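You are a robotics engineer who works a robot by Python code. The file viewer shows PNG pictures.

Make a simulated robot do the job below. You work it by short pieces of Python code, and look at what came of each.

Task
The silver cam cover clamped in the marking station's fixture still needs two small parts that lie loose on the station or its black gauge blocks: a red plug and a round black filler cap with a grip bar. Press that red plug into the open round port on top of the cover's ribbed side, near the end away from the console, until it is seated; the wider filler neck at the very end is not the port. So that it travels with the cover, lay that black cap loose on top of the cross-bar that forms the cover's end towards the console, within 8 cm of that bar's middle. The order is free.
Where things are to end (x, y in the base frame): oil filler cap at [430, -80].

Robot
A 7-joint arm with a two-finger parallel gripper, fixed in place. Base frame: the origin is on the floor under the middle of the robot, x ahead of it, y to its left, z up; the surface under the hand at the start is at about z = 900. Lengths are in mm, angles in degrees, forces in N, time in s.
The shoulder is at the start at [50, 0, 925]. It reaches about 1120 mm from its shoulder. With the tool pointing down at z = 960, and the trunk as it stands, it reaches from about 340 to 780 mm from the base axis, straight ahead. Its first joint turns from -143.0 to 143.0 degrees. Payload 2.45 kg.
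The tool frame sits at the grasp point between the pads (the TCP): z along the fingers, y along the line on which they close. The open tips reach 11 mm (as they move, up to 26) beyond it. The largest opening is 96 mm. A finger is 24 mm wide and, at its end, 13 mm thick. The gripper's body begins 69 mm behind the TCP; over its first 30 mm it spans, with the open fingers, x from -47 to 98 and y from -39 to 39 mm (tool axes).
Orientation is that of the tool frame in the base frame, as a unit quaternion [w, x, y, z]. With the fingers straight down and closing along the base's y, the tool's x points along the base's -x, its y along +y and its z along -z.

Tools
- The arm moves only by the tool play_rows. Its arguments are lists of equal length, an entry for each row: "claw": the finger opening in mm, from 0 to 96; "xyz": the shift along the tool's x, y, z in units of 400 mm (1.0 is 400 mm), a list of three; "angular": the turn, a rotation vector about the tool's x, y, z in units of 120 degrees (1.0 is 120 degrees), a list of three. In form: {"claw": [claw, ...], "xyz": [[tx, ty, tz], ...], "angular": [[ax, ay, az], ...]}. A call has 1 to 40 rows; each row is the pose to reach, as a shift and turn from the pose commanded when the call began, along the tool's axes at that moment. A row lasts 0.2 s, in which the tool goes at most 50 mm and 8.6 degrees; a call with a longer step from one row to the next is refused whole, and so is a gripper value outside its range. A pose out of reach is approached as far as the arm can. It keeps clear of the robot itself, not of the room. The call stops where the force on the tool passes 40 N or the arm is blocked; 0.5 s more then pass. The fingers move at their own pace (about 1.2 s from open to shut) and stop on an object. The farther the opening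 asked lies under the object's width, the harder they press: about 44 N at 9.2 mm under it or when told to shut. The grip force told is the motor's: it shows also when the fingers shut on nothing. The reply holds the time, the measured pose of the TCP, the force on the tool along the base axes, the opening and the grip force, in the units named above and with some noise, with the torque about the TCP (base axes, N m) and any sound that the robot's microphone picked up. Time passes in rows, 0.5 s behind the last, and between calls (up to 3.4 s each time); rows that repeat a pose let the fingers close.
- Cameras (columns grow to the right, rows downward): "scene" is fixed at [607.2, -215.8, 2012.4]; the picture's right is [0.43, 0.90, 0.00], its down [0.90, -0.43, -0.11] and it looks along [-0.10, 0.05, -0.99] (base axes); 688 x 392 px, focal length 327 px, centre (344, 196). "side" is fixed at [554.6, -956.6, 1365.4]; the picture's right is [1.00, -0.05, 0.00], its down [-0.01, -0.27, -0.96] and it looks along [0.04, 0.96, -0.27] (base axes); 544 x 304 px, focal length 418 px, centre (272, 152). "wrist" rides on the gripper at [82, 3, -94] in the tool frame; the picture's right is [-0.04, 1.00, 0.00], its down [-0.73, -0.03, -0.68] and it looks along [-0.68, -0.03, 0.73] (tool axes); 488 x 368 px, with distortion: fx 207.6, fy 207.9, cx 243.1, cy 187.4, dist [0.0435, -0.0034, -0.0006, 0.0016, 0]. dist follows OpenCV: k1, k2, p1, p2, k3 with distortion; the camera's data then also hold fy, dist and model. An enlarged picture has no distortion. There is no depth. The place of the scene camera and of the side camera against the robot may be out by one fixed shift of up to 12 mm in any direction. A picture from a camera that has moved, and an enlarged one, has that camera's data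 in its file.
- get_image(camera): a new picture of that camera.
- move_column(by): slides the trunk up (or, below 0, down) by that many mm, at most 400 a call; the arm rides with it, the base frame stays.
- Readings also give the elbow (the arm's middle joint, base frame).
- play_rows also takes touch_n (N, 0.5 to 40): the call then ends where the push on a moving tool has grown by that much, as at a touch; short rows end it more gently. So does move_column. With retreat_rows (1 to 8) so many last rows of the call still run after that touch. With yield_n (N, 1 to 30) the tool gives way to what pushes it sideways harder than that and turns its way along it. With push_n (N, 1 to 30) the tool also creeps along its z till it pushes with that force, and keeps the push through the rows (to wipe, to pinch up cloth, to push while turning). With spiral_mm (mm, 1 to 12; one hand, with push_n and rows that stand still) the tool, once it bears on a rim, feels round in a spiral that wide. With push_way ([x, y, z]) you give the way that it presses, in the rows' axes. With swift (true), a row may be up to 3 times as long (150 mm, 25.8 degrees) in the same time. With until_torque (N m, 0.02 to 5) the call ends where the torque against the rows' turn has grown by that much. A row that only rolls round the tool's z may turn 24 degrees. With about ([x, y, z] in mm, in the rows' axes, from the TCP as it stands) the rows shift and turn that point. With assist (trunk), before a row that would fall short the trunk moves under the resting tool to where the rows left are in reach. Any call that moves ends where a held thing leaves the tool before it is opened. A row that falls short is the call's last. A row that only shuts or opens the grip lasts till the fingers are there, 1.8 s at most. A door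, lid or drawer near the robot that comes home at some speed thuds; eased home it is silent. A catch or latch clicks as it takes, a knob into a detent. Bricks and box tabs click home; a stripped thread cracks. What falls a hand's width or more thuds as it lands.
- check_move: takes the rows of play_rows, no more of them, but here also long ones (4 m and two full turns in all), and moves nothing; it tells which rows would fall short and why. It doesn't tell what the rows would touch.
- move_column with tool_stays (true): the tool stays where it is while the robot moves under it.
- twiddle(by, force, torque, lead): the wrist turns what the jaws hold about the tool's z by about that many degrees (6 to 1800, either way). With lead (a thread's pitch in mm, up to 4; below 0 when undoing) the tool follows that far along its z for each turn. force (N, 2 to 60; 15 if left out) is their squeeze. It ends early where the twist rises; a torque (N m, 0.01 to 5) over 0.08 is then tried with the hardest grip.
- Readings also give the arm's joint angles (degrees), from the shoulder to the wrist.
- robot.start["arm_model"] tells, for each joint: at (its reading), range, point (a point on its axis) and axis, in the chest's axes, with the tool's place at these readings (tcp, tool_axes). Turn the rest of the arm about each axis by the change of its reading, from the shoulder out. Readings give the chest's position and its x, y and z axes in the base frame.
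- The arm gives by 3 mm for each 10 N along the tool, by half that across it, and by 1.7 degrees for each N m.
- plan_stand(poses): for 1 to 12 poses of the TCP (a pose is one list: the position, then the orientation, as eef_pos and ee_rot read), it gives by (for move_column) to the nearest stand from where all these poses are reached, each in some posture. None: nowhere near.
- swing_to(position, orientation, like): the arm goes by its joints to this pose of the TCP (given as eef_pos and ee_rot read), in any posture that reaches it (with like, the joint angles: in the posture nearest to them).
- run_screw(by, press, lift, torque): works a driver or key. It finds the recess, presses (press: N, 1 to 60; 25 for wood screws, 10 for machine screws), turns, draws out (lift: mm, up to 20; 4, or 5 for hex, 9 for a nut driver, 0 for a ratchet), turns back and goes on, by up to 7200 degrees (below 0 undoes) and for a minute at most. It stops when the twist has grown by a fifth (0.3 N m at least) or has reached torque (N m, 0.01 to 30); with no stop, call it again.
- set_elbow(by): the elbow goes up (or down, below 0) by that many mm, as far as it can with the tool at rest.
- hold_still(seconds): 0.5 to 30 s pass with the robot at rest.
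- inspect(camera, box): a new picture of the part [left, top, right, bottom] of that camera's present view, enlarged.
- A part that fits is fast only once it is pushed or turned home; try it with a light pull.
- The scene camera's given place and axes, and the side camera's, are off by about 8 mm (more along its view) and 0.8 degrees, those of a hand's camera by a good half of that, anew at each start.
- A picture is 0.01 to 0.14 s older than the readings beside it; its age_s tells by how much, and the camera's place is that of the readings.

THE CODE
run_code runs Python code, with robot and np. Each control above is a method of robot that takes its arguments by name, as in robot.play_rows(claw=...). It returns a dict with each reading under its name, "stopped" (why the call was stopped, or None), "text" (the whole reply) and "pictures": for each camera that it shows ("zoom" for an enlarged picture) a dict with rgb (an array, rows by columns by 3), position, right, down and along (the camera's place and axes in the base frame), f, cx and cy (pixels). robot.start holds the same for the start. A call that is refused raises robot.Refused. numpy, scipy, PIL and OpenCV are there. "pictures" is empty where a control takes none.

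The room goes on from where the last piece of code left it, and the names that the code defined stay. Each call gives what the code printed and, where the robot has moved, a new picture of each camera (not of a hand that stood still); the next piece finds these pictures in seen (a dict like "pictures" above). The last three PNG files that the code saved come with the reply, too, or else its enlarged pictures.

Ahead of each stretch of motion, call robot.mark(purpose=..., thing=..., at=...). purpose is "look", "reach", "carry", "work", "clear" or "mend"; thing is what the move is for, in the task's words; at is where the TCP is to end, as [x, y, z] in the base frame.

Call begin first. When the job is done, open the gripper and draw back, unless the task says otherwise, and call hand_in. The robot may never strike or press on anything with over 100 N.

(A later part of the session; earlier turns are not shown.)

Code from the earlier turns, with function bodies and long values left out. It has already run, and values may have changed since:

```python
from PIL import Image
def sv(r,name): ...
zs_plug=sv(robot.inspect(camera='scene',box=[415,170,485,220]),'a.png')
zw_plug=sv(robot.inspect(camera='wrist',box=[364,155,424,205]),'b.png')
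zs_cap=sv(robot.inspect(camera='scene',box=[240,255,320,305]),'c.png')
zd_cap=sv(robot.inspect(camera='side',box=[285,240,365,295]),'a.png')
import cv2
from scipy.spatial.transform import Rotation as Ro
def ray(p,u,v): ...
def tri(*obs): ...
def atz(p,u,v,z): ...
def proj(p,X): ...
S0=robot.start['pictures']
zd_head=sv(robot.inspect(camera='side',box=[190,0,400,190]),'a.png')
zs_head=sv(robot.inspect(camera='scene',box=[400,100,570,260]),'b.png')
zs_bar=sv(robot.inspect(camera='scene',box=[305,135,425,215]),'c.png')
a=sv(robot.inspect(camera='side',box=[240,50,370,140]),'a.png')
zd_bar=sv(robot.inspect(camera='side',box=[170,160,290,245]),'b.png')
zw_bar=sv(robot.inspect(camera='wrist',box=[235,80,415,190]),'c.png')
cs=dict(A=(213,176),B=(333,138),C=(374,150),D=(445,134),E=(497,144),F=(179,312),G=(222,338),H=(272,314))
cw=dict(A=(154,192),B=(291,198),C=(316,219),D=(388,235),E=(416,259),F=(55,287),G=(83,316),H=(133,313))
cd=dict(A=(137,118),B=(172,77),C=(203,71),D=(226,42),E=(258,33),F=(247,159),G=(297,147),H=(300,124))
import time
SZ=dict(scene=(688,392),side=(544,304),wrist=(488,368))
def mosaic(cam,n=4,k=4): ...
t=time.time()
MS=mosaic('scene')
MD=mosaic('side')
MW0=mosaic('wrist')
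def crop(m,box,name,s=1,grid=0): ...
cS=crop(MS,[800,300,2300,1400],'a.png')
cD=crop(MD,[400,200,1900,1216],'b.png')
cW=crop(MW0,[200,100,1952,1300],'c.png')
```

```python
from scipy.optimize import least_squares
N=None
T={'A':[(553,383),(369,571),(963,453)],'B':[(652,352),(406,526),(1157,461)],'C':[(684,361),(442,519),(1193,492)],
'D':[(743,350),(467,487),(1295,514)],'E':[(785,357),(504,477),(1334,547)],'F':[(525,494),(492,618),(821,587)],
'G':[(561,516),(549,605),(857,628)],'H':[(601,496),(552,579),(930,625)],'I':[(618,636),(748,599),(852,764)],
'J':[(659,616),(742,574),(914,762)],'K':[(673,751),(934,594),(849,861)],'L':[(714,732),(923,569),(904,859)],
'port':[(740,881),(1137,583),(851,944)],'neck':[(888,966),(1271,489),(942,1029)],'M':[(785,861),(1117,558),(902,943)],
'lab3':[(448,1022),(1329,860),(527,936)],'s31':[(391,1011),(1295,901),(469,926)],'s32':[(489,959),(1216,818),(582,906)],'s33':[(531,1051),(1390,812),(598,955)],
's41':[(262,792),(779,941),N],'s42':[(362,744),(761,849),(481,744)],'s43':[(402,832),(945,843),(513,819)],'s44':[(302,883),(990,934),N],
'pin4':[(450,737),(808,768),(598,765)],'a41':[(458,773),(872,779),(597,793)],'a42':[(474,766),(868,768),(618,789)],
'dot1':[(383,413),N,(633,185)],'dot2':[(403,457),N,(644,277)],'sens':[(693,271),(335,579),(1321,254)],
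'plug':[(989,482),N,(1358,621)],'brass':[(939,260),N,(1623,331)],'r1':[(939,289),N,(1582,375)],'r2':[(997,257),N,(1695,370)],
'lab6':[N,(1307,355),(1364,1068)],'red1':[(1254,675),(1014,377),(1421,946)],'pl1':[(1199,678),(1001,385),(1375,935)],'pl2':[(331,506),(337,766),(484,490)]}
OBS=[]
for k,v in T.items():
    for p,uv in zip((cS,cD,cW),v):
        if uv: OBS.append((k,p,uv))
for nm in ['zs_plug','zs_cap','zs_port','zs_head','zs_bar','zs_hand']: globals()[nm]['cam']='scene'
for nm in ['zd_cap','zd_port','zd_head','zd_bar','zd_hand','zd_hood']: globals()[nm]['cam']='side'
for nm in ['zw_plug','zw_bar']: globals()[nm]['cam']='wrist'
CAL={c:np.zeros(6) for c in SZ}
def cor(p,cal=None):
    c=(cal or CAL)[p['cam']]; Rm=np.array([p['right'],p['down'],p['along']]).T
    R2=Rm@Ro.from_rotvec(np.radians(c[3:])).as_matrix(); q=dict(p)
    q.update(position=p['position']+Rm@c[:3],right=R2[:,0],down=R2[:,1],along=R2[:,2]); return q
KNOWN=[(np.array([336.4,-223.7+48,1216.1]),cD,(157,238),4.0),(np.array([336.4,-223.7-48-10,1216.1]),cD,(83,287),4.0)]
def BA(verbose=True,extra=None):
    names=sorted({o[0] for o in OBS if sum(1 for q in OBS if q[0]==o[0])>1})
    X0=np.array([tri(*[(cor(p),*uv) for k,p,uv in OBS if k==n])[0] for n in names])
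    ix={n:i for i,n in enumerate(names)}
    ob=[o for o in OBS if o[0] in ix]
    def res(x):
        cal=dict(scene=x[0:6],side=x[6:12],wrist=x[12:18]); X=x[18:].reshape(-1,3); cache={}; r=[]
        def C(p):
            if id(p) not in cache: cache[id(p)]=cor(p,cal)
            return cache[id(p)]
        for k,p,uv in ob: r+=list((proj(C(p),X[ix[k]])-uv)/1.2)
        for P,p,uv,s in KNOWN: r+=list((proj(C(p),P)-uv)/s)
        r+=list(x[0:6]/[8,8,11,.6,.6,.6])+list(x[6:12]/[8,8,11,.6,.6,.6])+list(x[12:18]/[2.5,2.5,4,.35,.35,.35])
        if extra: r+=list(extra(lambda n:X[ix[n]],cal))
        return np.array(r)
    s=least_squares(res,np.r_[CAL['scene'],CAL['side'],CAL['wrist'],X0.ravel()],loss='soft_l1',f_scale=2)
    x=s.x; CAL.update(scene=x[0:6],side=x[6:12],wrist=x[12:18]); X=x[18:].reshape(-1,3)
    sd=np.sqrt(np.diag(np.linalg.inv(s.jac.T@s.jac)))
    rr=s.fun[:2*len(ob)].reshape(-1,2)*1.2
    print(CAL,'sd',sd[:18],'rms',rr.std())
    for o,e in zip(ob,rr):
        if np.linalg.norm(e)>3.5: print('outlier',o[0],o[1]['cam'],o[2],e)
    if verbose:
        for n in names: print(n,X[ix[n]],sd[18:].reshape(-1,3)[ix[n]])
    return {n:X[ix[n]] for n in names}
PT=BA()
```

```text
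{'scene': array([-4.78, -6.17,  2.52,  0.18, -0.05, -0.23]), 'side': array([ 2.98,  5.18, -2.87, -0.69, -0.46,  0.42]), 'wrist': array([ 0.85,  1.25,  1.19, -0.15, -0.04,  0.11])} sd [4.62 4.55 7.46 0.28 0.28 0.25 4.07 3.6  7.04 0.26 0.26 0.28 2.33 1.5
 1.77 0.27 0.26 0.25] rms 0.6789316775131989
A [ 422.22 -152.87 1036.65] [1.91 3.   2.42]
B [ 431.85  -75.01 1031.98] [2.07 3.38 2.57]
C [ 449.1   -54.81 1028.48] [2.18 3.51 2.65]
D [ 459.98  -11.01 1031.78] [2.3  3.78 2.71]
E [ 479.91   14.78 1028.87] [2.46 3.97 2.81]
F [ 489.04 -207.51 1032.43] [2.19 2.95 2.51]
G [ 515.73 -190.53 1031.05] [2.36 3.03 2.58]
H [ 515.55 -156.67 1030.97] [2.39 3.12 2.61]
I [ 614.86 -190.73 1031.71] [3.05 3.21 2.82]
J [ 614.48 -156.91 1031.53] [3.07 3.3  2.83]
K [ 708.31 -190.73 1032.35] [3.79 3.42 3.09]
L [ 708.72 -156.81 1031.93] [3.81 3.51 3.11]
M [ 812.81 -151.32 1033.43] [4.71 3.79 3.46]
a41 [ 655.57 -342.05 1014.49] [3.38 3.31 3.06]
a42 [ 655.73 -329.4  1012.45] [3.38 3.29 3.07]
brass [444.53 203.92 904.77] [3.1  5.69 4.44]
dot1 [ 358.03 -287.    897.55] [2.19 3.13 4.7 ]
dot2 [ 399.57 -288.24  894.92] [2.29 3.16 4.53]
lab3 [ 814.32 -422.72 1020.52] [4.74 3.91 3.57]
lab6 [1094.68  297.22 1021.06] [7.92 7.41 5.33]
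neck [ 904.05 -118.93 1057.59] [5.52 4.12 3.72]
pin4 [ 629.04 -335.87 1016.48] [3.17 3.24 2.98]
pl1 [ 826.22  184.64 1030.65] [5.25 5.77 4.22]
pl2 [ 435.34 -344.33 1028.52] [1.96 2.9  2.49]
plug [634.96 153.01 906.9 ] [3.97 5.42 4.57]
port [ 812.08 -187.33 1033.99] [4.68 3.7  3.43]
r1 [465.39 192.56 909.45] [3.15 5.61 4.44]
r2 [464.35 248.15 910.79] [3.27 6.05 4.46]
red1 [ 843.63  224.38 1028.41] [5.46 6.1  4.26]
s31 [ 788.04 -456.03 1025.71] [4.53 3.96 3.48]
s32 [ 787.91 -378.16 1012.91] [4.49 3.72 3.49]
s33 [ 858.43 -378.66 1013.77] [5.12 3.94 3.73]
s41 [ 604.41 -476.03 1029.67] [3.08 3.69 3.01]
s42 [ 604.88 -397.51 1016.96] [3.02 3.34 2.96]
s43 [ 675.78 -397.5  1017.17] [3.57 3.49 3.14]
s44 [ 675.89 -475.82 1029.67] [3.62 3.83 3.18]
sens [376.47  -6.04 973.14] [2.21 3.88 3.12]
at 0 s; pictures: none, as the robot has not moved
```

```python
def T2(*obs): return tri(*[(cor(o[0]),o[1],o[2]) for o in obs])
print('cap disc',T2((zd_cap,264,161),(zs_cap,286,235)))
print('cap bar near top',T2((zd_cap,278,121),(zs_cap,226,267)))
print('cap bar far top',T2((zd_cap,250,54),(zs_cap,341,212)))
print('plug disc',T2((zw_plug,240,186),(zs_plug,321,201)))
print('plug tab top',T2((zw_plug,240,225),(zs_plug,316,204)),T2((zw_plug,295,223),(zs_plug,354,187)))
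print('led',T2((zd_head,278,65),(zs_head,338,246)))
print('hood TL',T2((cD,651,232),(cS,996,388),(cW,1668,938)))
print('hood TR',T2((cD,884,228),(cS,1098,595),(cW,1470,1084)),T2((cD,884,228),(cW,1470,1084)))
print('hood BL',T2((cD,651,303),(cW,1583,833)))
print('hood BR',T2((cD,884,297),(cW,1419,998)))
print('clamp',T2((zd_head,318,142),(zs_head,283,330)))
print('white plate corner',T2((cD,426,20),(cS,976,120)))
print('white plate corner2',T2((cD,636,17),(cS,1062,288)))
print('head plate corner',T2((cD,637,40),(cS,1049,343)))
print('stop top',T2((cS,916,345),(cW,1470,489)),T2((cS,958,425),(cW,1420,595)),T2((cS,960,336),(cW,1532,487)))
print('stop pin',T2((cS,914,424),(cW,1357,566)))
print('boss',T2((cS,932,587),(cD,830,480)))
print('far boss',T2((cS,1064,891),(cD,1206,447)))
print('nubs',T2((cS,795,427),(cD,587,492)),T2((cS,825,487),(cD,669,490),(cW,1255,624)))
for z in (950,975,1000,1025):
    print(z,'tube edge',atz(cor(cS),880,510,z),atz(cor(cS),852,455,z),'ring',atz(cor(cS),861,462,z),'rib',atz(cor(cS),895,522,z))
for uv in [(985,560),(1000,510),(1040,462),(1070,570)]: print('elbow',atz(cor(cS),*uv,1222))
AM=robot.start['arm_model']
def fk(q,chest=(0.4,-0.3,1009.1)):
    Rc=np.eye(3);tc=np.array(chest,float);pts=[]
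    for i in range(7):
        p=np.array(AM['point'][i]);a=np.array(AM['axis'][i])
        pts.append(Rc@p+tc)
        Ri=Ro.from_rotvec(a*np.radians(q[i]-AM['at'][i])).as_matrix()
        tc=Rc@(p-Ri@p)+tc;Rc=Rc@Ri
    return Rc@np.array(AM['tcp'])+tc,Rc@np.array(AM['tool_axes']).T,np.array(pts)
print(fk(AM['at']))
print(fk([0]*7))
```

```text
cap disc (array([ 644.48, -466.67, 1047.04]), array([0.3, 0.3]))
cap bar near top (array([ 644.38, -484.86, 1069.2 ]), array([0.36, 0.36]))
cap bar far top (array([ 644.7 , -441.49, 1062.1 ]), array([0.48, 0.48]))
plug disc (array([634.88, 152.7 , 906.74]), array([0.24, 0.24]))
plug tab top (array([634.71, 143.16, 926.45]), array([0.22, 0.22])) (array([635.05, 161.51, 926.08]), array([0.06, 0.06]))
led (array([ 662.32,   72.57, 1331.08]), array([0.34, 0.34]))
hood TL (array([ 571.96,  104.95, 1163.23]), array([2.31, 4.82, 6.03]))
hood TR (array([ 721.49,  104.69, 1163.07]), array([3.81, 7.36, 9.05])) (array([ 727.91,  120.1 , 1160.93]), array([0.65, 0.65]))
hood BL (array([ 573.83,  116.73, 1113.67]), array([0.33, 0.33]))
hood BR (array([ 729.27,  120.42, 1114.92]), array([1.19, 1.19]))
clamp (array([ 720.71,   32.26, 1220.67]), array([1.25, 1.25]))
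white plate corner (array([ 436.2 ,  110.48, 1297.81]), array([0.15, 0.15]))
white plate corner2 (array([ 555.17,  107.66, 1299.28]), array([11.92, 11.92]))
head plate corner (array([ 567.19,   93.24, 1285.25]), array([0.1, 0.1]))
stop top (array([507.12, 136.77, 946.98]), array([1.33, 1.33])) (array([579.35, 140.34, 948.18]), array([2.52, 2.52])) (array([514.53, 177.78, 936.91]), array([0.24, 0.24]))
stop pin (array([564.72, 108.61, 936.11]), array([1.08, 1.08]))
boss (array([ 684.46,   41.36, 1013.18]), array([0.29, 0.29]))
far boss (array([ 918.37,   21.33, 1036.56]), array([0.01, 0.01]))
nubs (array([ 530.66,    0.  , 1023.28]), array([0.55, 0.55])) (array([ 572.8 ,   15.8 , 1003.33]), array([13.63, 16.26, 20.71]))
950 tube edge [615.78  48.12 950.  ] [565.68  47.89 950.  ] ring [573.99  51.93 950.  ] rib [629.74  54.7  950.  ]
975 tube edge [615.39  41.86 975.  ] [566.48  41.64 975.  ] ring [574.59  45.59 975.  ] rib [629.03  48.28 975.  ]
1000 tube edge [ 615.     35.61 1000.  ] [ 567.27   35.39 1000.  ] ring [ 575.19   39.24 1000.  ] rib [ 628.31   41.87 1000.  ]
1025 tube edge [ 614.61   29.35 1025.  ] [ 568.06   29.14 1025.  ] ring [ 575.78   32.89 1025.  ] rib [ 627.59   35.46 1025.  ]
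elbow [ 665.68   23.46 1222.  ]
elbow [ 642.71   45.59 1222.  ]
elbow [ 627.16   81.07 1222.  ]
elbow [ 692.97   66.88 1222.  ]
(array([ 338. , -223.5, 1226.9]), array([[-1.,  0.,  0.],
       [ 0.,  1.,  0.],
       [-0.,  0., -1.]]), array([[  50.4,   -0.3,  924.2],
       [  50.4,   -0.3, 1148.6],
       [  48.4,   -3.6, 1287.9],
       [ 145.4,  -95.4, 1507.5],
       [ 202.8, -133.7, 1517.4],
       [ 337.8, -223.6, 1438.5],
       [ 337.9, -223.6, 1378.5]]))
(array([ 282.38,   -4.14, 1939.69]), array([[ 1., -0., -0.],
       [ 0.,  1.,  0.],
       [ 0., -0.,  1.]]), array([[  50.4 ,   -0.3 ,  924.2 ],
       [  50.4 ,   -0.3 , 1148.6 ],
       [  50.43,   -4.16, 1287.9 ],
       [ 181.57,   -4.18, 1508.95],
       [ 181.51,   -4.19, 1578.66],
       [ 282.53,   -4.16, 1728.09],
       [ 282.43,   -4.15, 1788.09]]))
at 0 s; pictures: none, as the robot has not moved
```

```python
def Rtool(az,tilt):
    # tool x points to azimuth az (and up by tilt); tool z points down and toward az by tilt
    a=np.radians(az);t=np.radians(tilt);h=np.array([np.cos(a),np.sin(a),0]);u=np.array([0,0,1.])
    z=h*np.sin(t)-u*np.cos(t);x=h*np.cos(t)+u*np.sin(t);return np.array([x,np.cross(z,x),z]).T
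def quat(Rm): q=Ro.from_matrix(Rm).as_quat(); return [float(q[3]),*map(float,q[:3])]
def Rq(q): return Ro.from_quat([q[1],q[2],q[3],q[0]]).as_matrix()
def pose(p,Rm): return [*map(float,p),*quat(Rm)]
Rcap=Rtool(90,-9.2);Pcap=np.array([644.5,-466.7,1047])-29*Rcap[:,2]
Rpl=Rtool(60,35);Ppl=np.array([635,152.6,916])-26*Rpl[:,2]
for nm,ps in dict(cap=[pose(Pcap,Rcap)],capup=[pose(Pcap-70*Rcap[:,2],Rcap)],bar=[pose([440,-112,1078],Rtool(90,0))],plug=[pose(Ppl,Rpl)],
   port60=[pose(np.array([812,-187,1046])-26*Rtool(60,35)[:,2],Rtool(60,35))],port30=[pose(np.array([812,-187,1046])-26*Rtool(30,35)[:,2],Rtool(30,35))]).items():
    print(nm,robot.plan_stand(poses=ps)['text'])
crop(MD,[0,0,800,1216],'a.png');crop(MS,[850,0,1700,750],'b.png')
```

```text
cap by: None
capup by: None
bar by: 0.0
plug by: 0.0
port60 by: None
port30 by: 0.0
at 0 s; pictures: scene, wrist, side, a.png, b.png
```

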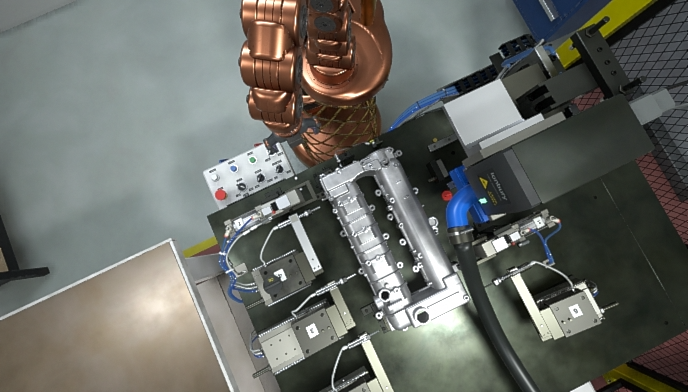

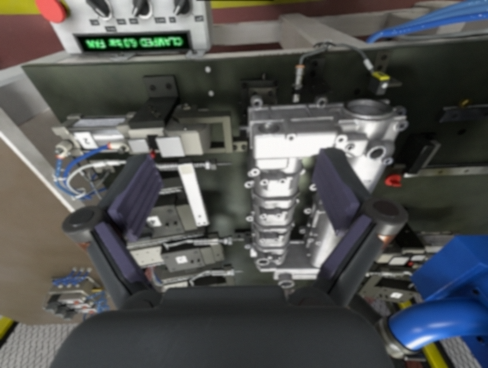

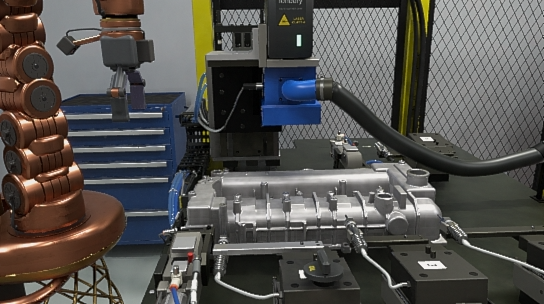

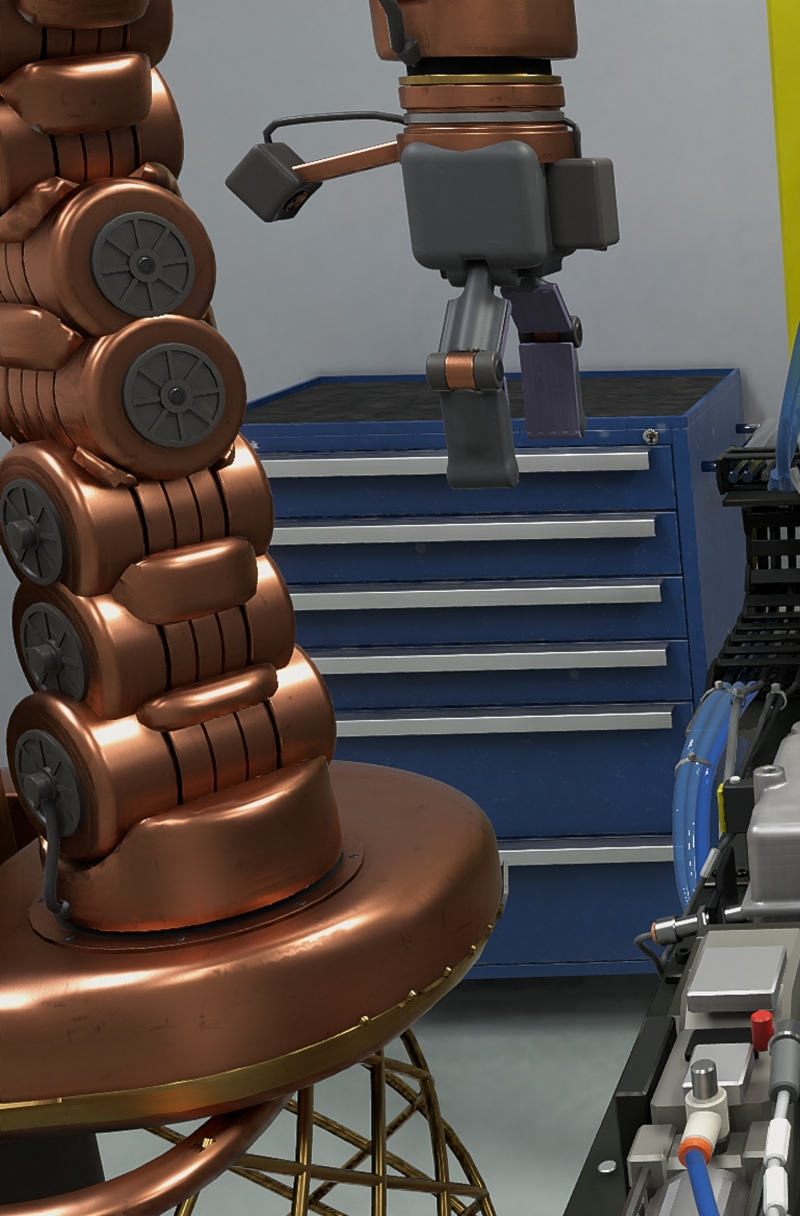

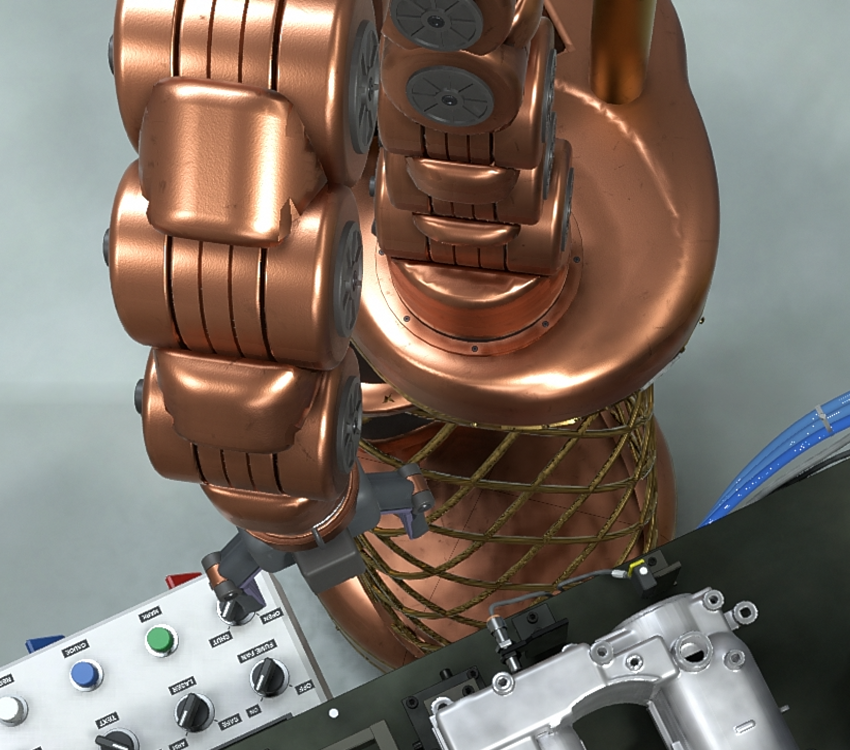

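```python
L=69.72
def Rx(a): return Ro.from_rotvec([np.radians(a),0,0]).as_matrix()
def Ry(a): c,s=np.cos(np.radians(a)),np.sin(np.radians(a)); return np.array([[c,0,s],[0,1,0],[-s,0,c]])
def Rz(a): c,s=np.cos(np.radians(a)),np.sin(np.radians(a)); return np.array([[c,-s,0],[s,c,0],[0,0,1]])
def Rx(a): c,s=np.cos(np.radians(a)),np.sin(np.radians(a)); return np.array([[1,0,0],[0,c,-s],[0,s,c]])
def fk(q,cz=1009.1):
    Rm=Rz(-q[0]);p=np.array([50.,0,cz]);H=[]
    for i in range(3): H.append((p.copy(),Rm[:,1].copy()));Rm=Rm@Ry(q[1]);p=p+L*Rm[:,2]
    for i in range(2): H.append((p.copy(),Rm[:,0].copy()));Rm=Rm@Rx(q[2]);p=p+L*Rm[:,2]
    for i in range(4): H.append((p.copy(),Rm[:,1].copy()));Rm=Rm@Ry(q[3]);p=p+L*Rm[:,2]
    Rm=Rm@Rz(q[4]);p=p+61.7*Rm[:,2]
    for i in range(3): H.append((p.copy(),Rm[:,1].copy()));Rm=Rm@Ry(q[5]);p=p+(L if i<2 else 60)*Rm[:,2]
    Rm=Rm@Rz(q[6]);p=p+151.6*Rm[:,2]
    return p,Rm,H
p,Rm,H=fk(AM['at']);print(p,Rm,H[8][0],H[11][0])
LIM=np.array(AM['range'])
def ik(P,Rm,q0,cz=1009.1,w=0.02):
    sc=np.array([1,3,2,4,1,3,1.])
    def r(q):
        p,R2,_=fk(q,cz);return np.r_[p-P,300*Ro.from_matrix(R2@Rm.T).as_rotvec(),w*(q-q0)*sc]
    s=least_squares(r,np.clip(q0,LIM[:,0]+.01,LIM[:,1]-.01),bounds=(LIM[:,0],LIM[:,1]));return s.x,np.linalg.norm(s.fun[:6])
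q0=np.array(AM['at'])
for t in (9.2,15,20,25,30,35):
    Rc=Rtool(90,-t);tip=np.array([644.5,-466,1053]);P=tip-26*Rc[:,2]
    print(t,[ik(P,Rc,np.array([35,10,0,10,0,30,50.]),cz) for cz in (1009,1060)],robot.plan_stand(poses=[pose(P,Rc),pose(P+[0,0,40],Rc)])['text'])
# widths of the wrist from the scene picture
c=cor(MS)
for i in (9,10,11):
    h,a=H[i];print(i,h,[proj(c,h+s*a)-[850,0] for s in(-50,0,50)])
```

```text
[ 337.48 -223.14 1226.87] [[-1.  0.  0.]
 [ 0.  1.  0.]
 [-0.  0. -1.]] [ 145.03  -95.15 1507.6 ] [ 337.4  -223.33 1438.47]
9.2 [(array([35.33, 25.4 , -0.6 , -5.44, -8.39, 39.  , 51.29]), np.float64(24.59015551527853)), (array([35.36, 26.87, -0.59, -5.61, -8.24, 38.33, 51.78]), np.float64(11.320077690255449))] by: None
15 [(array([ 33.6 ,  25.52,  -0.98,  -5.43, -13.68,  38.35,  51.29]), np.float64(11.458538694039182)), (array([ 33.53,  25.22,  -0.78,  -2.54, -12.8 ,  35.35,  53.55]), np.float64(0.1081287844775494))] by: None
20 [(array([ 32.04,  25.16,  -1.22,  -4.52, -17.96,  37.12,  52.13]), np.float64(0.44866331581504965)), (array([ 32.88,  22.42,  -1.46,   2.55, -16.1 ,  30.7 ,  57.85]), np.float64(0.023871753198330122))] by: None
25 [(array([ 31.81,  21.54,  -2.02,   2.04, -20.25,  31.53,  58.15]), np.float64(0.02725443373974841)), (array([ 33.1 ,  20.94,  -2.81,   5.46, -19.52,  27.82,  62.4 ]), np.float64(0.010286898983870791))] by: 0.0
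30 [(array([ 32.51,  20.  ,  -3.63,   5.09, -23.2 ,  28.63,  63.1 ]), np.float64(0.011470587818033218)), (array([ 34.  ,  19.93,  -4.7 ,   7.61, -22.79,  25.62,  67.46]), np.float64(0.0050750327851097595))] by: 0.0
35 [(array([ 33.82,  18.98,  -5.73,   7.28, -26.02,  26.49,  68.27]), np.float64(0.0056757386543737)), (array([ 35.45,  19.21,  -7.06,   9.28, -25.88,  23.93,  72.93]), np.float64(0.005325793591278125))] by: 0.0
9 [ 253.27 -167.34 1526.16] [array([141.89,  68.23]), array([266.  ,  85.02]), array([390.52, 101.87])]
10 [ 306.04 -202.48 1497.14] [array([135.36, 255.5 ]), array([254.47, 271.92]), array([373.96, 288.4 ])]
11 [ 337.4  -223.33 1438.47] [array([159.1, 399.4]), array([267.41, 414.54]), array([376.04, 429.73])]
at 0 s; pictures: scene, wrist, side
```

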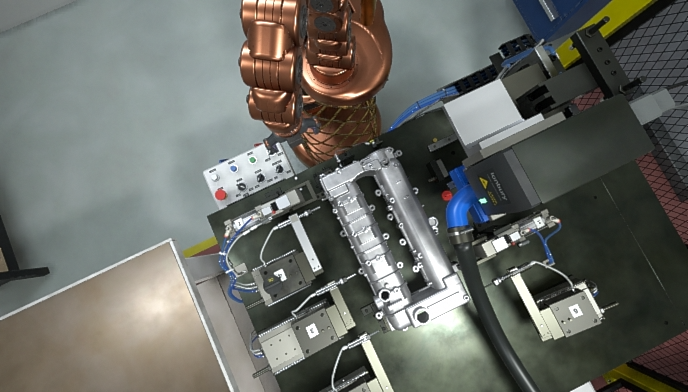

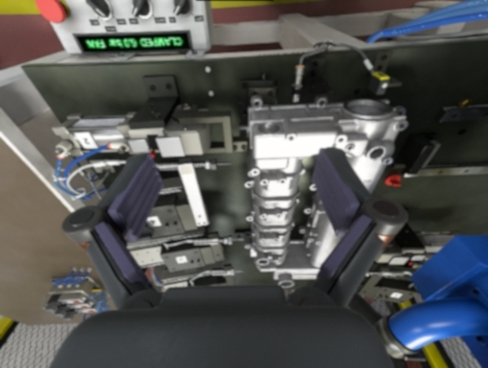

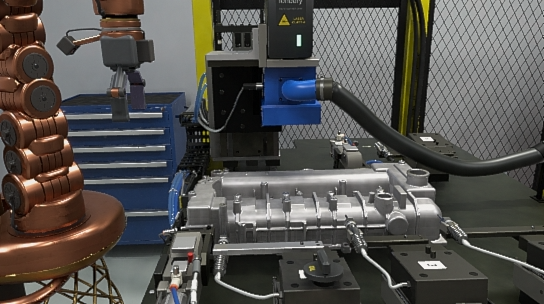

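```python
from scipy.spatial.transform import Slerp
from scipy.interpolate import PchipInterpolator
CMD=dict(p=np.array(robot.start['eef_pos'],float),R=Rq(robot.start['ee_rot']),claw=96.)
LAST=robot.start
def rows_from(poses,claws):
    xyz=[list(map(float,CMD['R'].T@(p-CMD['p'])/400)) for p,_ in poses]
    ang=[list(map(float,np.degrees(Ro.from_matrix(CMD['R'].T@Rm).as_rotvec())/120)) for _,Rm in poses]
    return dict(claw=[float(c) for c in claws],xyz=xyz,angular=ang)
def path(wps,step=35,astep=7,nmin=2,start=None):
    s0=start or (CMD['p'],CMD['R'])
    P=np.array([s0[0]]+[np.array(w[0],float) for w in wps]);Rs=Ro.from_matrix([s0[1]]+[w[1] for w in wps])
    d=np.maximum(np.linalg.norm(np.diff(P,axis=0),axis=1)/step,np.degrees((Rs[:-1].inv()*Rs[1:]).magnitude())/astep)+1e-6
    s=np.r_[0,np.cumsum(d)];f=PchipInterpolator(s,P);sl=Slerp(s,Rs)
    n=max(nmin,int(np.ceil(s[-1]))+ (2 if s[-1]>2 else 1))
    v=np.ones(n)
    if n>3: v[0]=.45;v[-1]=.3;v[-2]=.7
    u=(np.cumsum(v)/v.sum()*s[-1]).clip(0,s[-1])
    return [(f(x),sl(x).as_matrix()) for x in u]
def show(r):
    print({k:r[k] for k in ('stopped','clock','eef_pos','ee_rot','contact_force','wrist_torque','opening','grip_force','joint angles','elbow','chest position') if k in r})
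def play(ps,claws,**kw):
    global LAST
    r=robot.play_rows(**rows_from(ps,claws),**kw);LAST=r;print(r['text'])
    if r['stopped'] is None: CMD.update(p=np.array(ps[-1][0]),R=ps[-1][1],claw=claws[-1])
    else: CMD.update(p=np.array(r['eef_pos'],float),R=Rq(r['ee_rot']),claw=claws[-1])
    print('err',np.array(r['eef_pos'])-ps[-1][0],np.degrees(Ro.from_matrix(Rq(r['ee_rot'])@ps[-1][1].T).as_rotvec()))
    return r
def chk(ps): 
    r=robot.check_move(**rows_from(ps,[CMD['claw']]*len(ps)));print(r['text']);return r
Rcap=Rtool(90,-28);tipc=np.array([644.5,-466,1054]);Pcap=tipc-26*Rcap[:,2];Ppre=Pcap-60*Rcap[:,2]
ps=path([(Ppre,Rcap)]);print(len(ps),Ppre)
r=chk(ps+[(Pcap,Rcap),(Pcap+[0,10,40],Rcap)]);print(r.keys())
```

```text
16 [ 644.5  -425.63 1129.93]
every row is in reach
dict_keys(['stopped', 'text', 'every row is in reach', 'pictures'])
at 0 s; pictures: scene, wrist, side
```

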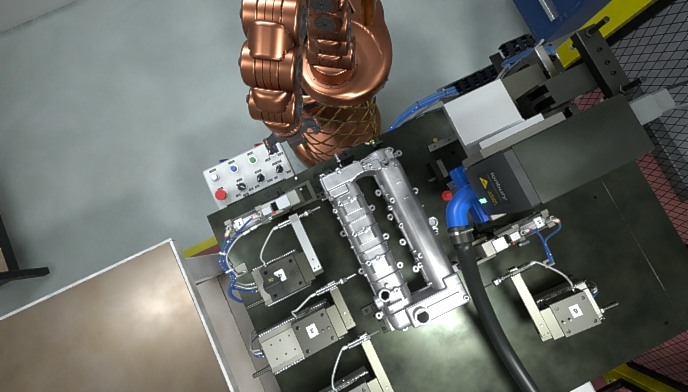

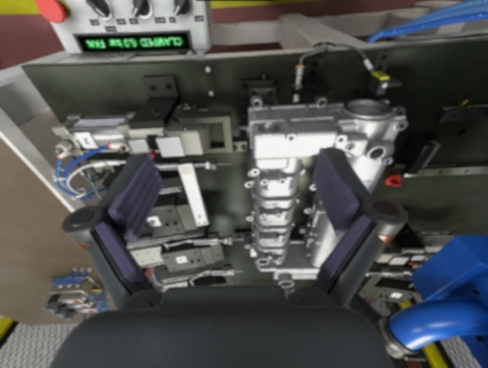

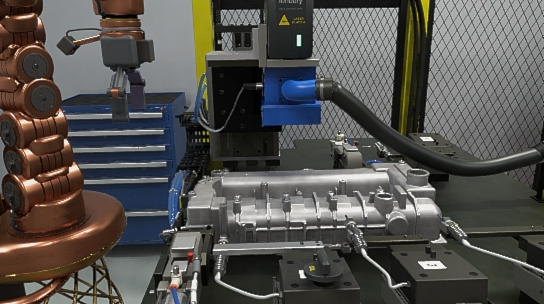

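```python
robot.mark(purpose='reach',thing='black filler cap',at=[float(v) for v in Pcap])
r=play(ps,list(np.clip(np.linspace(92,10,len(ps)),40,96)))
R1=r
MW1=mosaic('wrist');MD1=mosaic('side')
cW1=crop(MW1,[200,0,1752,1200],'a.png');cD1=crop(MD1,[700,0,1900,1216],'b.png')
```

```text
clock: 3.9
eef_pos: [645.9, -423.4, 1131.4]
ee_rot: [0.173, 0.686, 0.686, -0.17]
contact_force: [-0.8, 1.2, 0.8]
wrist_torque: [0.01, 0.0, 0.01]
opening: 39.6
grip_force: 0.1
joint angles: [41.4, 21.0, -10.0, -0.2, -17.3, 34.7, 61.4]
elbow: [443.3, -203.5, 1310.0]
joints allow a turn about the tool's z of: [110.0, -230.0]
trunk travel left (down, up): [-585.0, 55.0]
chest position: [0.4, -0.3, 1008.8]
chest axes: [[1.0, 0.0, 0.0], [0.0, 1.0, -0.0001], [0.0, 0.0001, 1.0]]
err [1.4  2.23 1.47] [-0.07 -0.24  0.06]
wrist pos std [0. 0. 0.] ['stopped', 'text', 'taken', 'pictures']
side pos std [0. 0. 0.] ['stopped', 'text', 'taken', 'pictures']
at 4 s; pictures: scene, wrist, side, a.png, b.png
```

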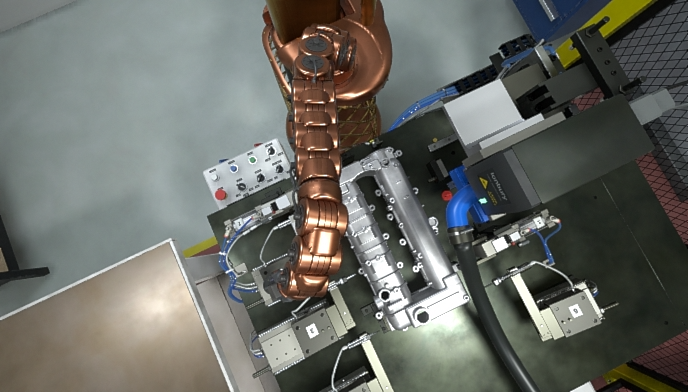

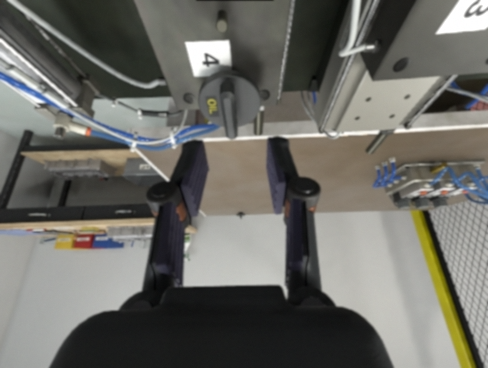

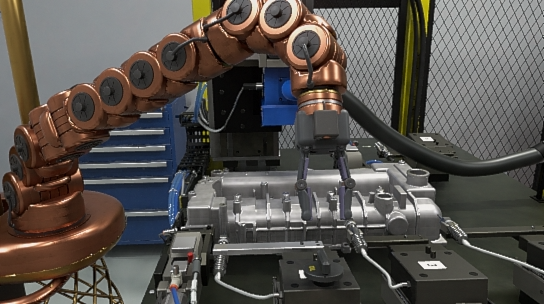

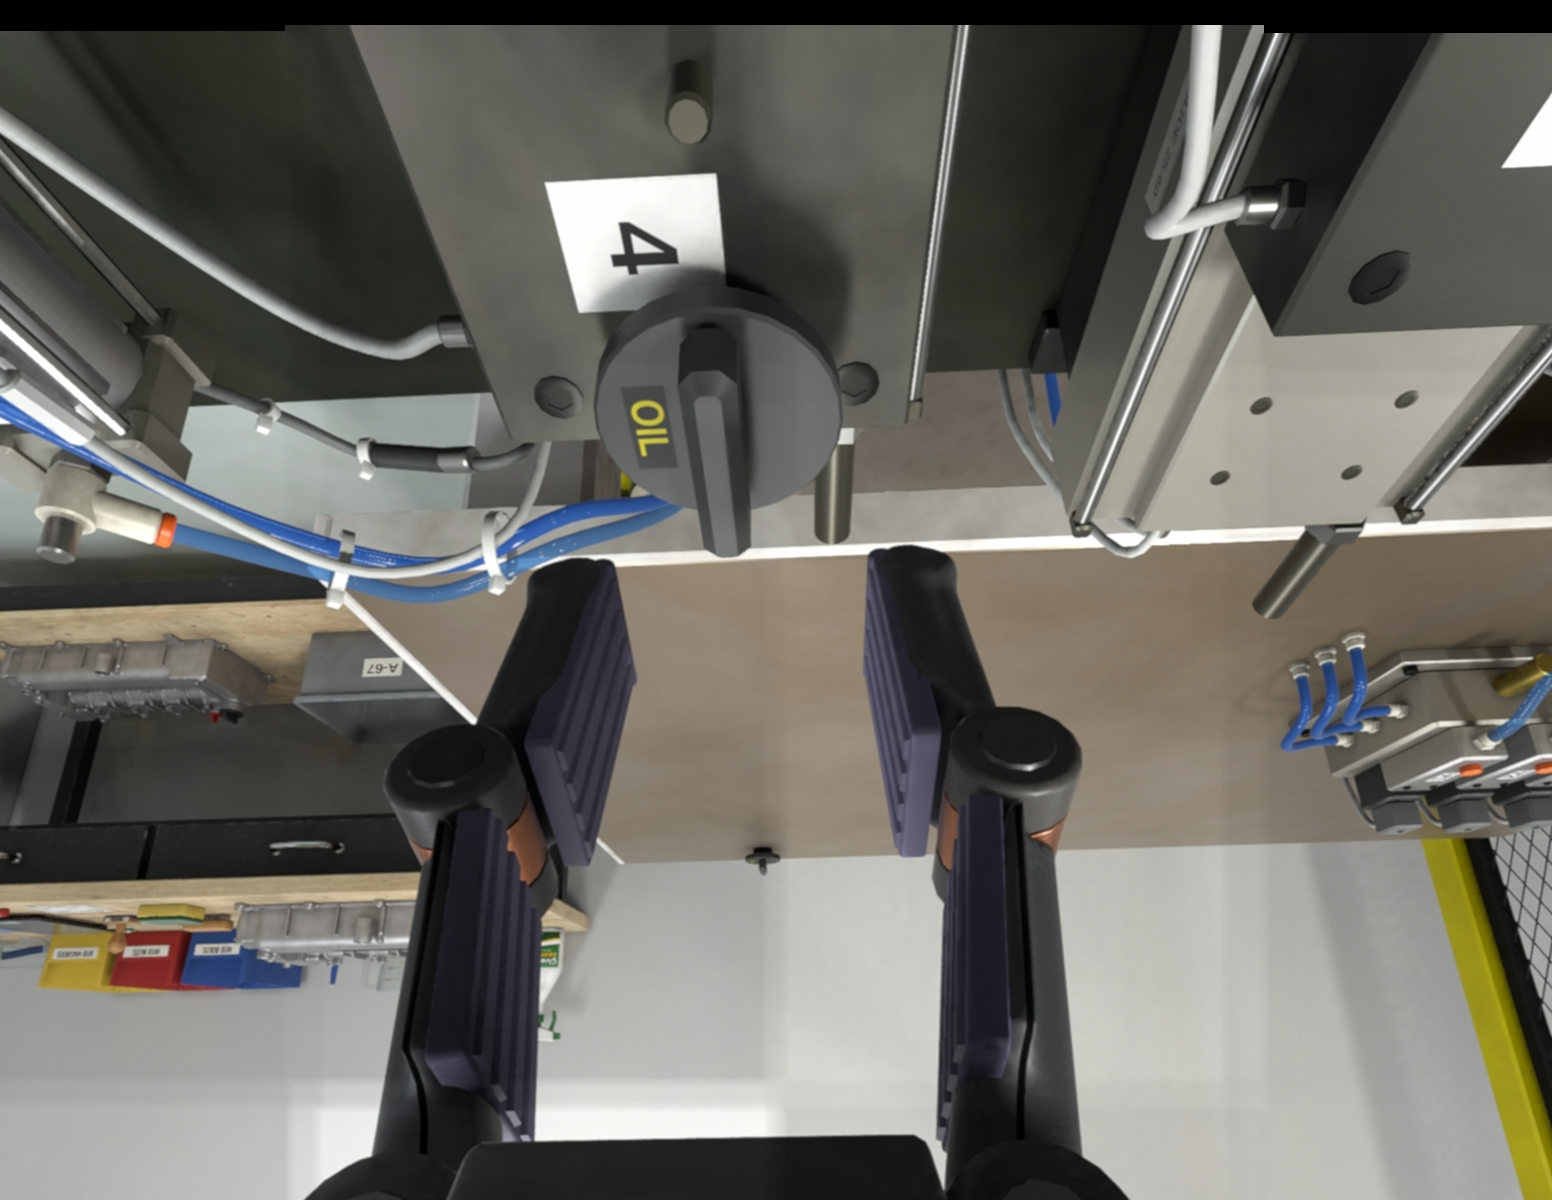

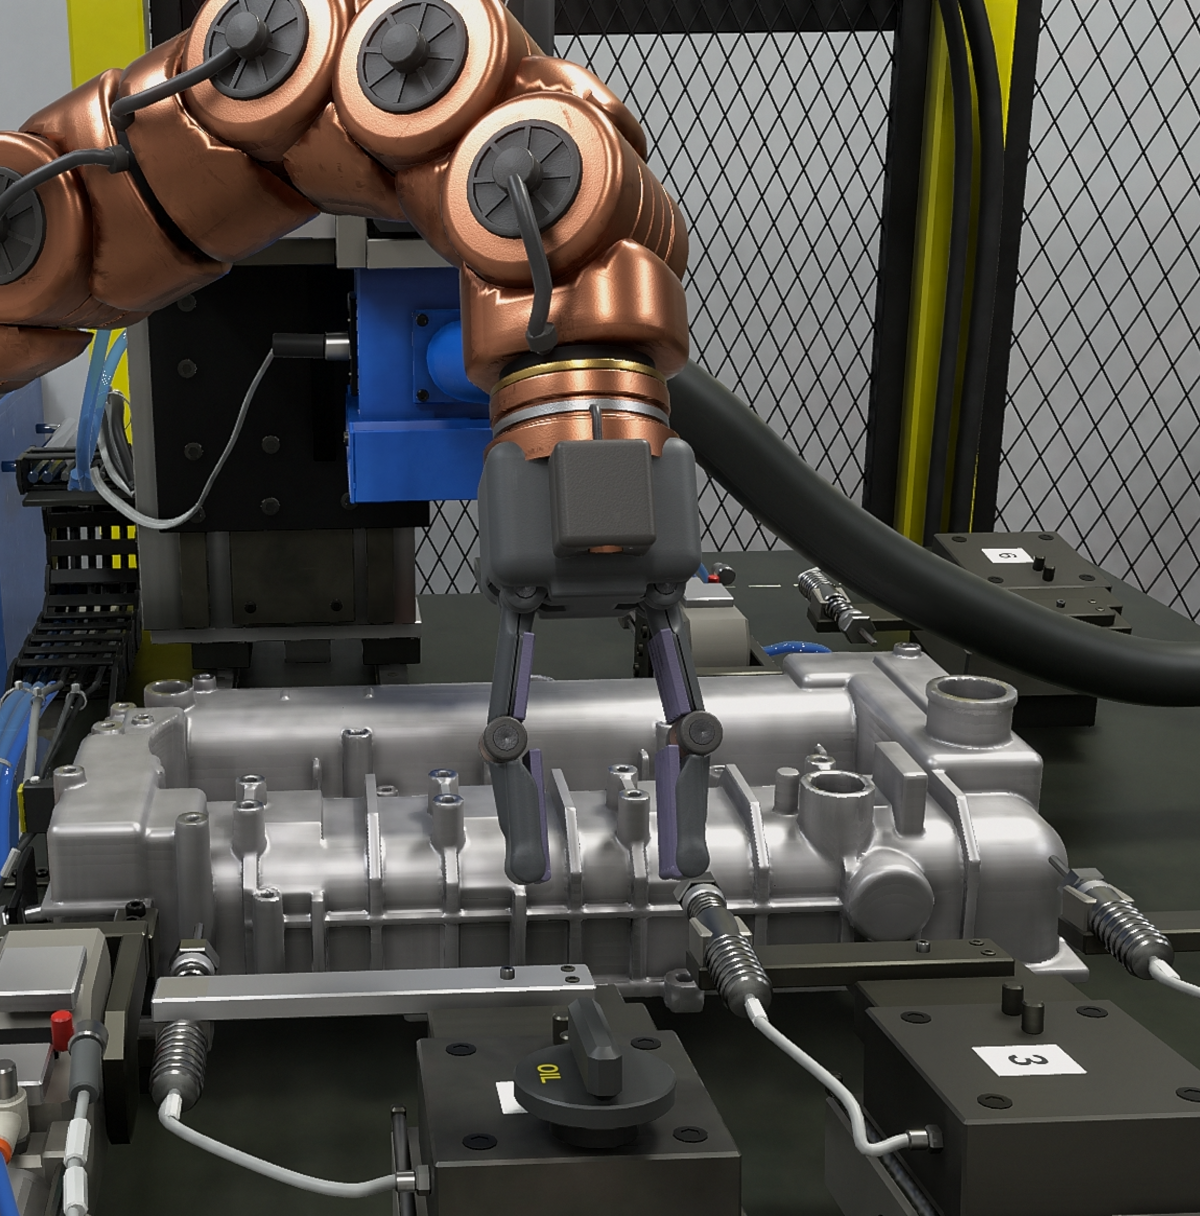

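```python
def toolpose(m):
    # tool pose from a wrist picture's nominal camera data
    Rc=np.array([m['right'],m['down'],m['along']]).T; Rt=Rc@RTC.T; U,_,V=np.linalg.svd(Rt);Rt=U@V; return m['position']-Rt@PTC,Rt
w=S0['wrist'];R0=Rq(robot.start['ee_rot']);RTC=R0.T@np.array([w['right'],w['down'],w['along']]).T;PTC=R0.T@(w['position']-robot.start['eef_pos']);print(PTC,RTC*100)
w=R1['pictures'].get('wrist')
if w: print(Rq(R1['ee_rot']).T@(w['position']-R1['eef_pos']),100*Rq(R1['ee_rot']).T@np.array([w['right'],w['down'],w['along']]).T)
print(toolpose(MW0)[0],toolpose(MW1)[0],fk(R1['joint angles'])[0])
OBS+=[('s41',cW1,(559,397)),('s44',cW1,(857,383)),('s31',cW1,(1380,277)),('cbf',cW1,(708,397)),('cbn',cW1,(729,555)),('l4a',cW1,(545,182)),('l4b',cW1,(716,173)),('p4',cW1,(688,120))]
def conv(p,uv,to):
    o,d=ray(p,*uv);return tuple(proj(to,o+500*d))
OBS+=[('cbf',cD,conv(zd_cap,(250,54),cD)),('cbf',cS,conv(zs_cap,(341,212),cS)),('cbn',cD,conv(zd_cap,(278,121),cD)),('cbn',cS,conv(zs_cap,(226,267),cS)),
      ('l4a',cS,conv(zs_cap,(359,108),cS)),('l4b',cS,conv(zs_cap,(396,189),cS)),('p4',cS,conv(zs_cap,(426,165),cS)),('p4',cW,(468,806)),('l4a',cW,(426,763)),('l4b',cW,(445,799))]
TP0=toolpose(MW0);TP1=toolpose(MW1)
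# symmetric tool features: name -> list of (toolpose, picture, uv, signs)
SYM={'k96':[(TP0,cW,(126,764),(1,-1)),(TP0,cW,(1333,733),(1,1)),(TP0,cD,(177,129),(-1,1))],
     'k40':[(TP1,cW1,(446,757),(1,-1)),(TP1,cW1,(1018,741),(1,1)),(TP1,cD1,(505,738),(-1,-1)),(TP1,cD1,(701,733),(-1,1))]}
def symfit(l,cal):
    A=np.zeros((3,3));b=np.zeros(3)
    for (P,Rt),p,uv,sg in l:
        o,d=ray(cor(p,cal),*uv);s=np.array([*sg,1]);o=s*(Rt.T@(o-P));d=s*(Rt.T@d);M=(np.eye(3)-np.outer(d,d))*(p['f']/np.linalg.norm(o))**2;A+=M;b+=M@o
    X=np.linalg.solve(A,b);return X,np.concatenate([proj(cor(p,cal),P+Rt@(X*[*sg,1]))-uv for (P,Rt),p,uv,sg in l])
def extra(X,cal): return np.concatenate([symfit(l,cal)[1]/2.0 for l in SYM.values()])
KNOWN=[]
PT=BA(False,extra)
for k in ('cbf','cbn','s41','s44','s42','A','B','port','plug','dot1','dot2','G','K'): print(k,PT[k])
for k,l in SYM.items(): print(k,symfit(l,CAL))
print('tip',symfit([(TP1,cW1,(612,562),(1,-1)),(TP1,cW1,(870,552),(1,1)),(TP1,cW1,(636,680),(-1,-1)),(TP1,cW1,(863,672),(-1,1)),(TP1,cD1,(550,866),(-1,-1)),(TP1,cD1,(660,863),(-1,1))],CAL))
print('cap disc',T2((zd_cap,264,161),(zs_cap,286,235),(cW1,719,412)))
```

```text
[ 81.31   3.47 -94.  ] [[ -3.82 -73.22 -68.  ]
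 [ 99.93  -2.85  -2.56]
 [ -0.06 -68.05  73.28]]
[ 336.4 -223.7 1227.1] [ 645.66 -422.83 1130.04] [ 647.46 -423.37 1132.34]
{'scene': array([-3.44, -7.18, 16.31,  0.4 , -0.04, -0.35]), 'side': array([ 2.36,  4.73, 13.3 , -0.61, -0.71,  0.74]), 'wrist': array([4.05, 2.74, 3.32, 0.18, 0.12, 0.07])} sd [3.58 3.23 2.26 0.2  0.22 0.16 1.75 2.3  1.82 0.17 0.17 0.13 0.38 2.
 1.81 0.11 0.17 0.11] rms 0.6749025817571755
cbf [ 639.57 -434.   1063.7 ]
cbn [ 639.75 -476.4  1070.42]
s41 [ 600.4  -467.23 1031.34]
s44 [ 670.84 -467.06 1031.11]
s42 [ 600.45 -390.15 1019.19]
A [ 420.24 -150.05 1040.21]
B [ 429.5   -73.49 1035.71]
port [ 803.85 -182.99 1035.03]
plug [628.33 151.79 911.41]
dot1 [ 356.84 -281.86  902.98]
dot2 [ 397.69 -282.97  900.24]
G [ 512.27 -186.82 1034.01]
K [ 701.75 -186.57 1034.06]
k96 (array([ 13.49,  60.48, -39.08]), array([ 2.19,  0.77,  1.71, -0.81,  0.75, -0.26]))
k40 (array([ 12.24,  33.04, -23.  ]), array([-1.76,  0.56, -1.73, -0.47, -1.16,  0.56, -1.05, -0.19]))
tip (array([11.61, 19.76, 21.2 ]), array([-0.24,  1.23, -3.59,  2.28, -1.78,  1.17, -1.82,  1.96, -0.09,
        4.82,  8.9 ,  4.05]))
cap disc (array([ 639.63, -457.61, 1047.47]), array([0.5 , 0.91, 0.91]))
at 4 s; pictures: none, as the robot has not moved
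```

```python
CMD.update(p=np.array([645.8,-423.6,1130.6]),R=Rq(R1['ee_rot']))
ncap=np.array([0,np.sin(np.radians(9)),np.cos(np.radians(9))])
CAP=np.array([639.8,-458,1047.5])
tipc=CAP+7*ncap+np.array([0,-4,0.6]);Pcap=tipc-26*Rcap[:,2];print(Pcap)
robot.mark(purpose='reach',thing='black filler cap',at=[float(v) for v in Pcap])
ps=path([(Pcap,Rcap)],step=18);print(len(ps))
R2=play(ps,[40]*len(ps))
MW2=mosaic('wrist');cW2=crop(MW2,[200,0,1752,1200],'a.png')
zd2=sv(robot.inspect(camera='side',box=[270,195,380,295]),'b.png');zd2['cam']='side'
print(toolpose(MW2)[0],fk(R2['joint angles'])[0])
```

```text
[ 639.8  -448.7  1077.97]
6
clock: 5.5
eef_pos: [640.3, -450.1, 1077.5]
ee_rot: [0.17, 0.686, 0.686, -0.171]
contact_force: [0.4, 0.1, 0.9]
wrist_torque: [-0.01, 0.0, -0.03]
opening: 39.6
grip_force: 0.0
joint angles: [37.8, 20.1, -6.6, 4.3, -18.6, 29.8, 62.5]
elbow: [442.0, -216.3, 1303.9]
joints allow a turn about the tool's z of: [110.0, -230.0]
trunk travel left (down, up): [-585.0, 55.0]
chest position: [-0.5, -0.1, 1009.9]
chest axes: [[1.0, 0.0001, 0.0], [-0.0001, 1.0, 0.0], [0.0, 0.0, 1.0]]
err [ 0.5  -1.4  -0.47] [ 0.08  0.08 -0.02]
wrist pos std [0. 0. 0.] ['stopped', 'text', 'taken', 'pictures']
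b.png (304, 544, 3) {'position': array([ 554.6, -956.6, 1365.4]), 'right': array([ 1.  , -0.05,  0.  ]), 'down': array([-0.01, -0.27, -0.96]), 'along': array([ 0.04,  0.96, -0.27]), 'f': 1269.6, 'cx': 110.9, 'cy': -130.7, 'age_s': 0.044}
[ 639.46 -449.33 1077.06] [ 640.06 -449.64 1078.25]
at 6 s; pictures: scene, wrist, side, a.png, b.png
```

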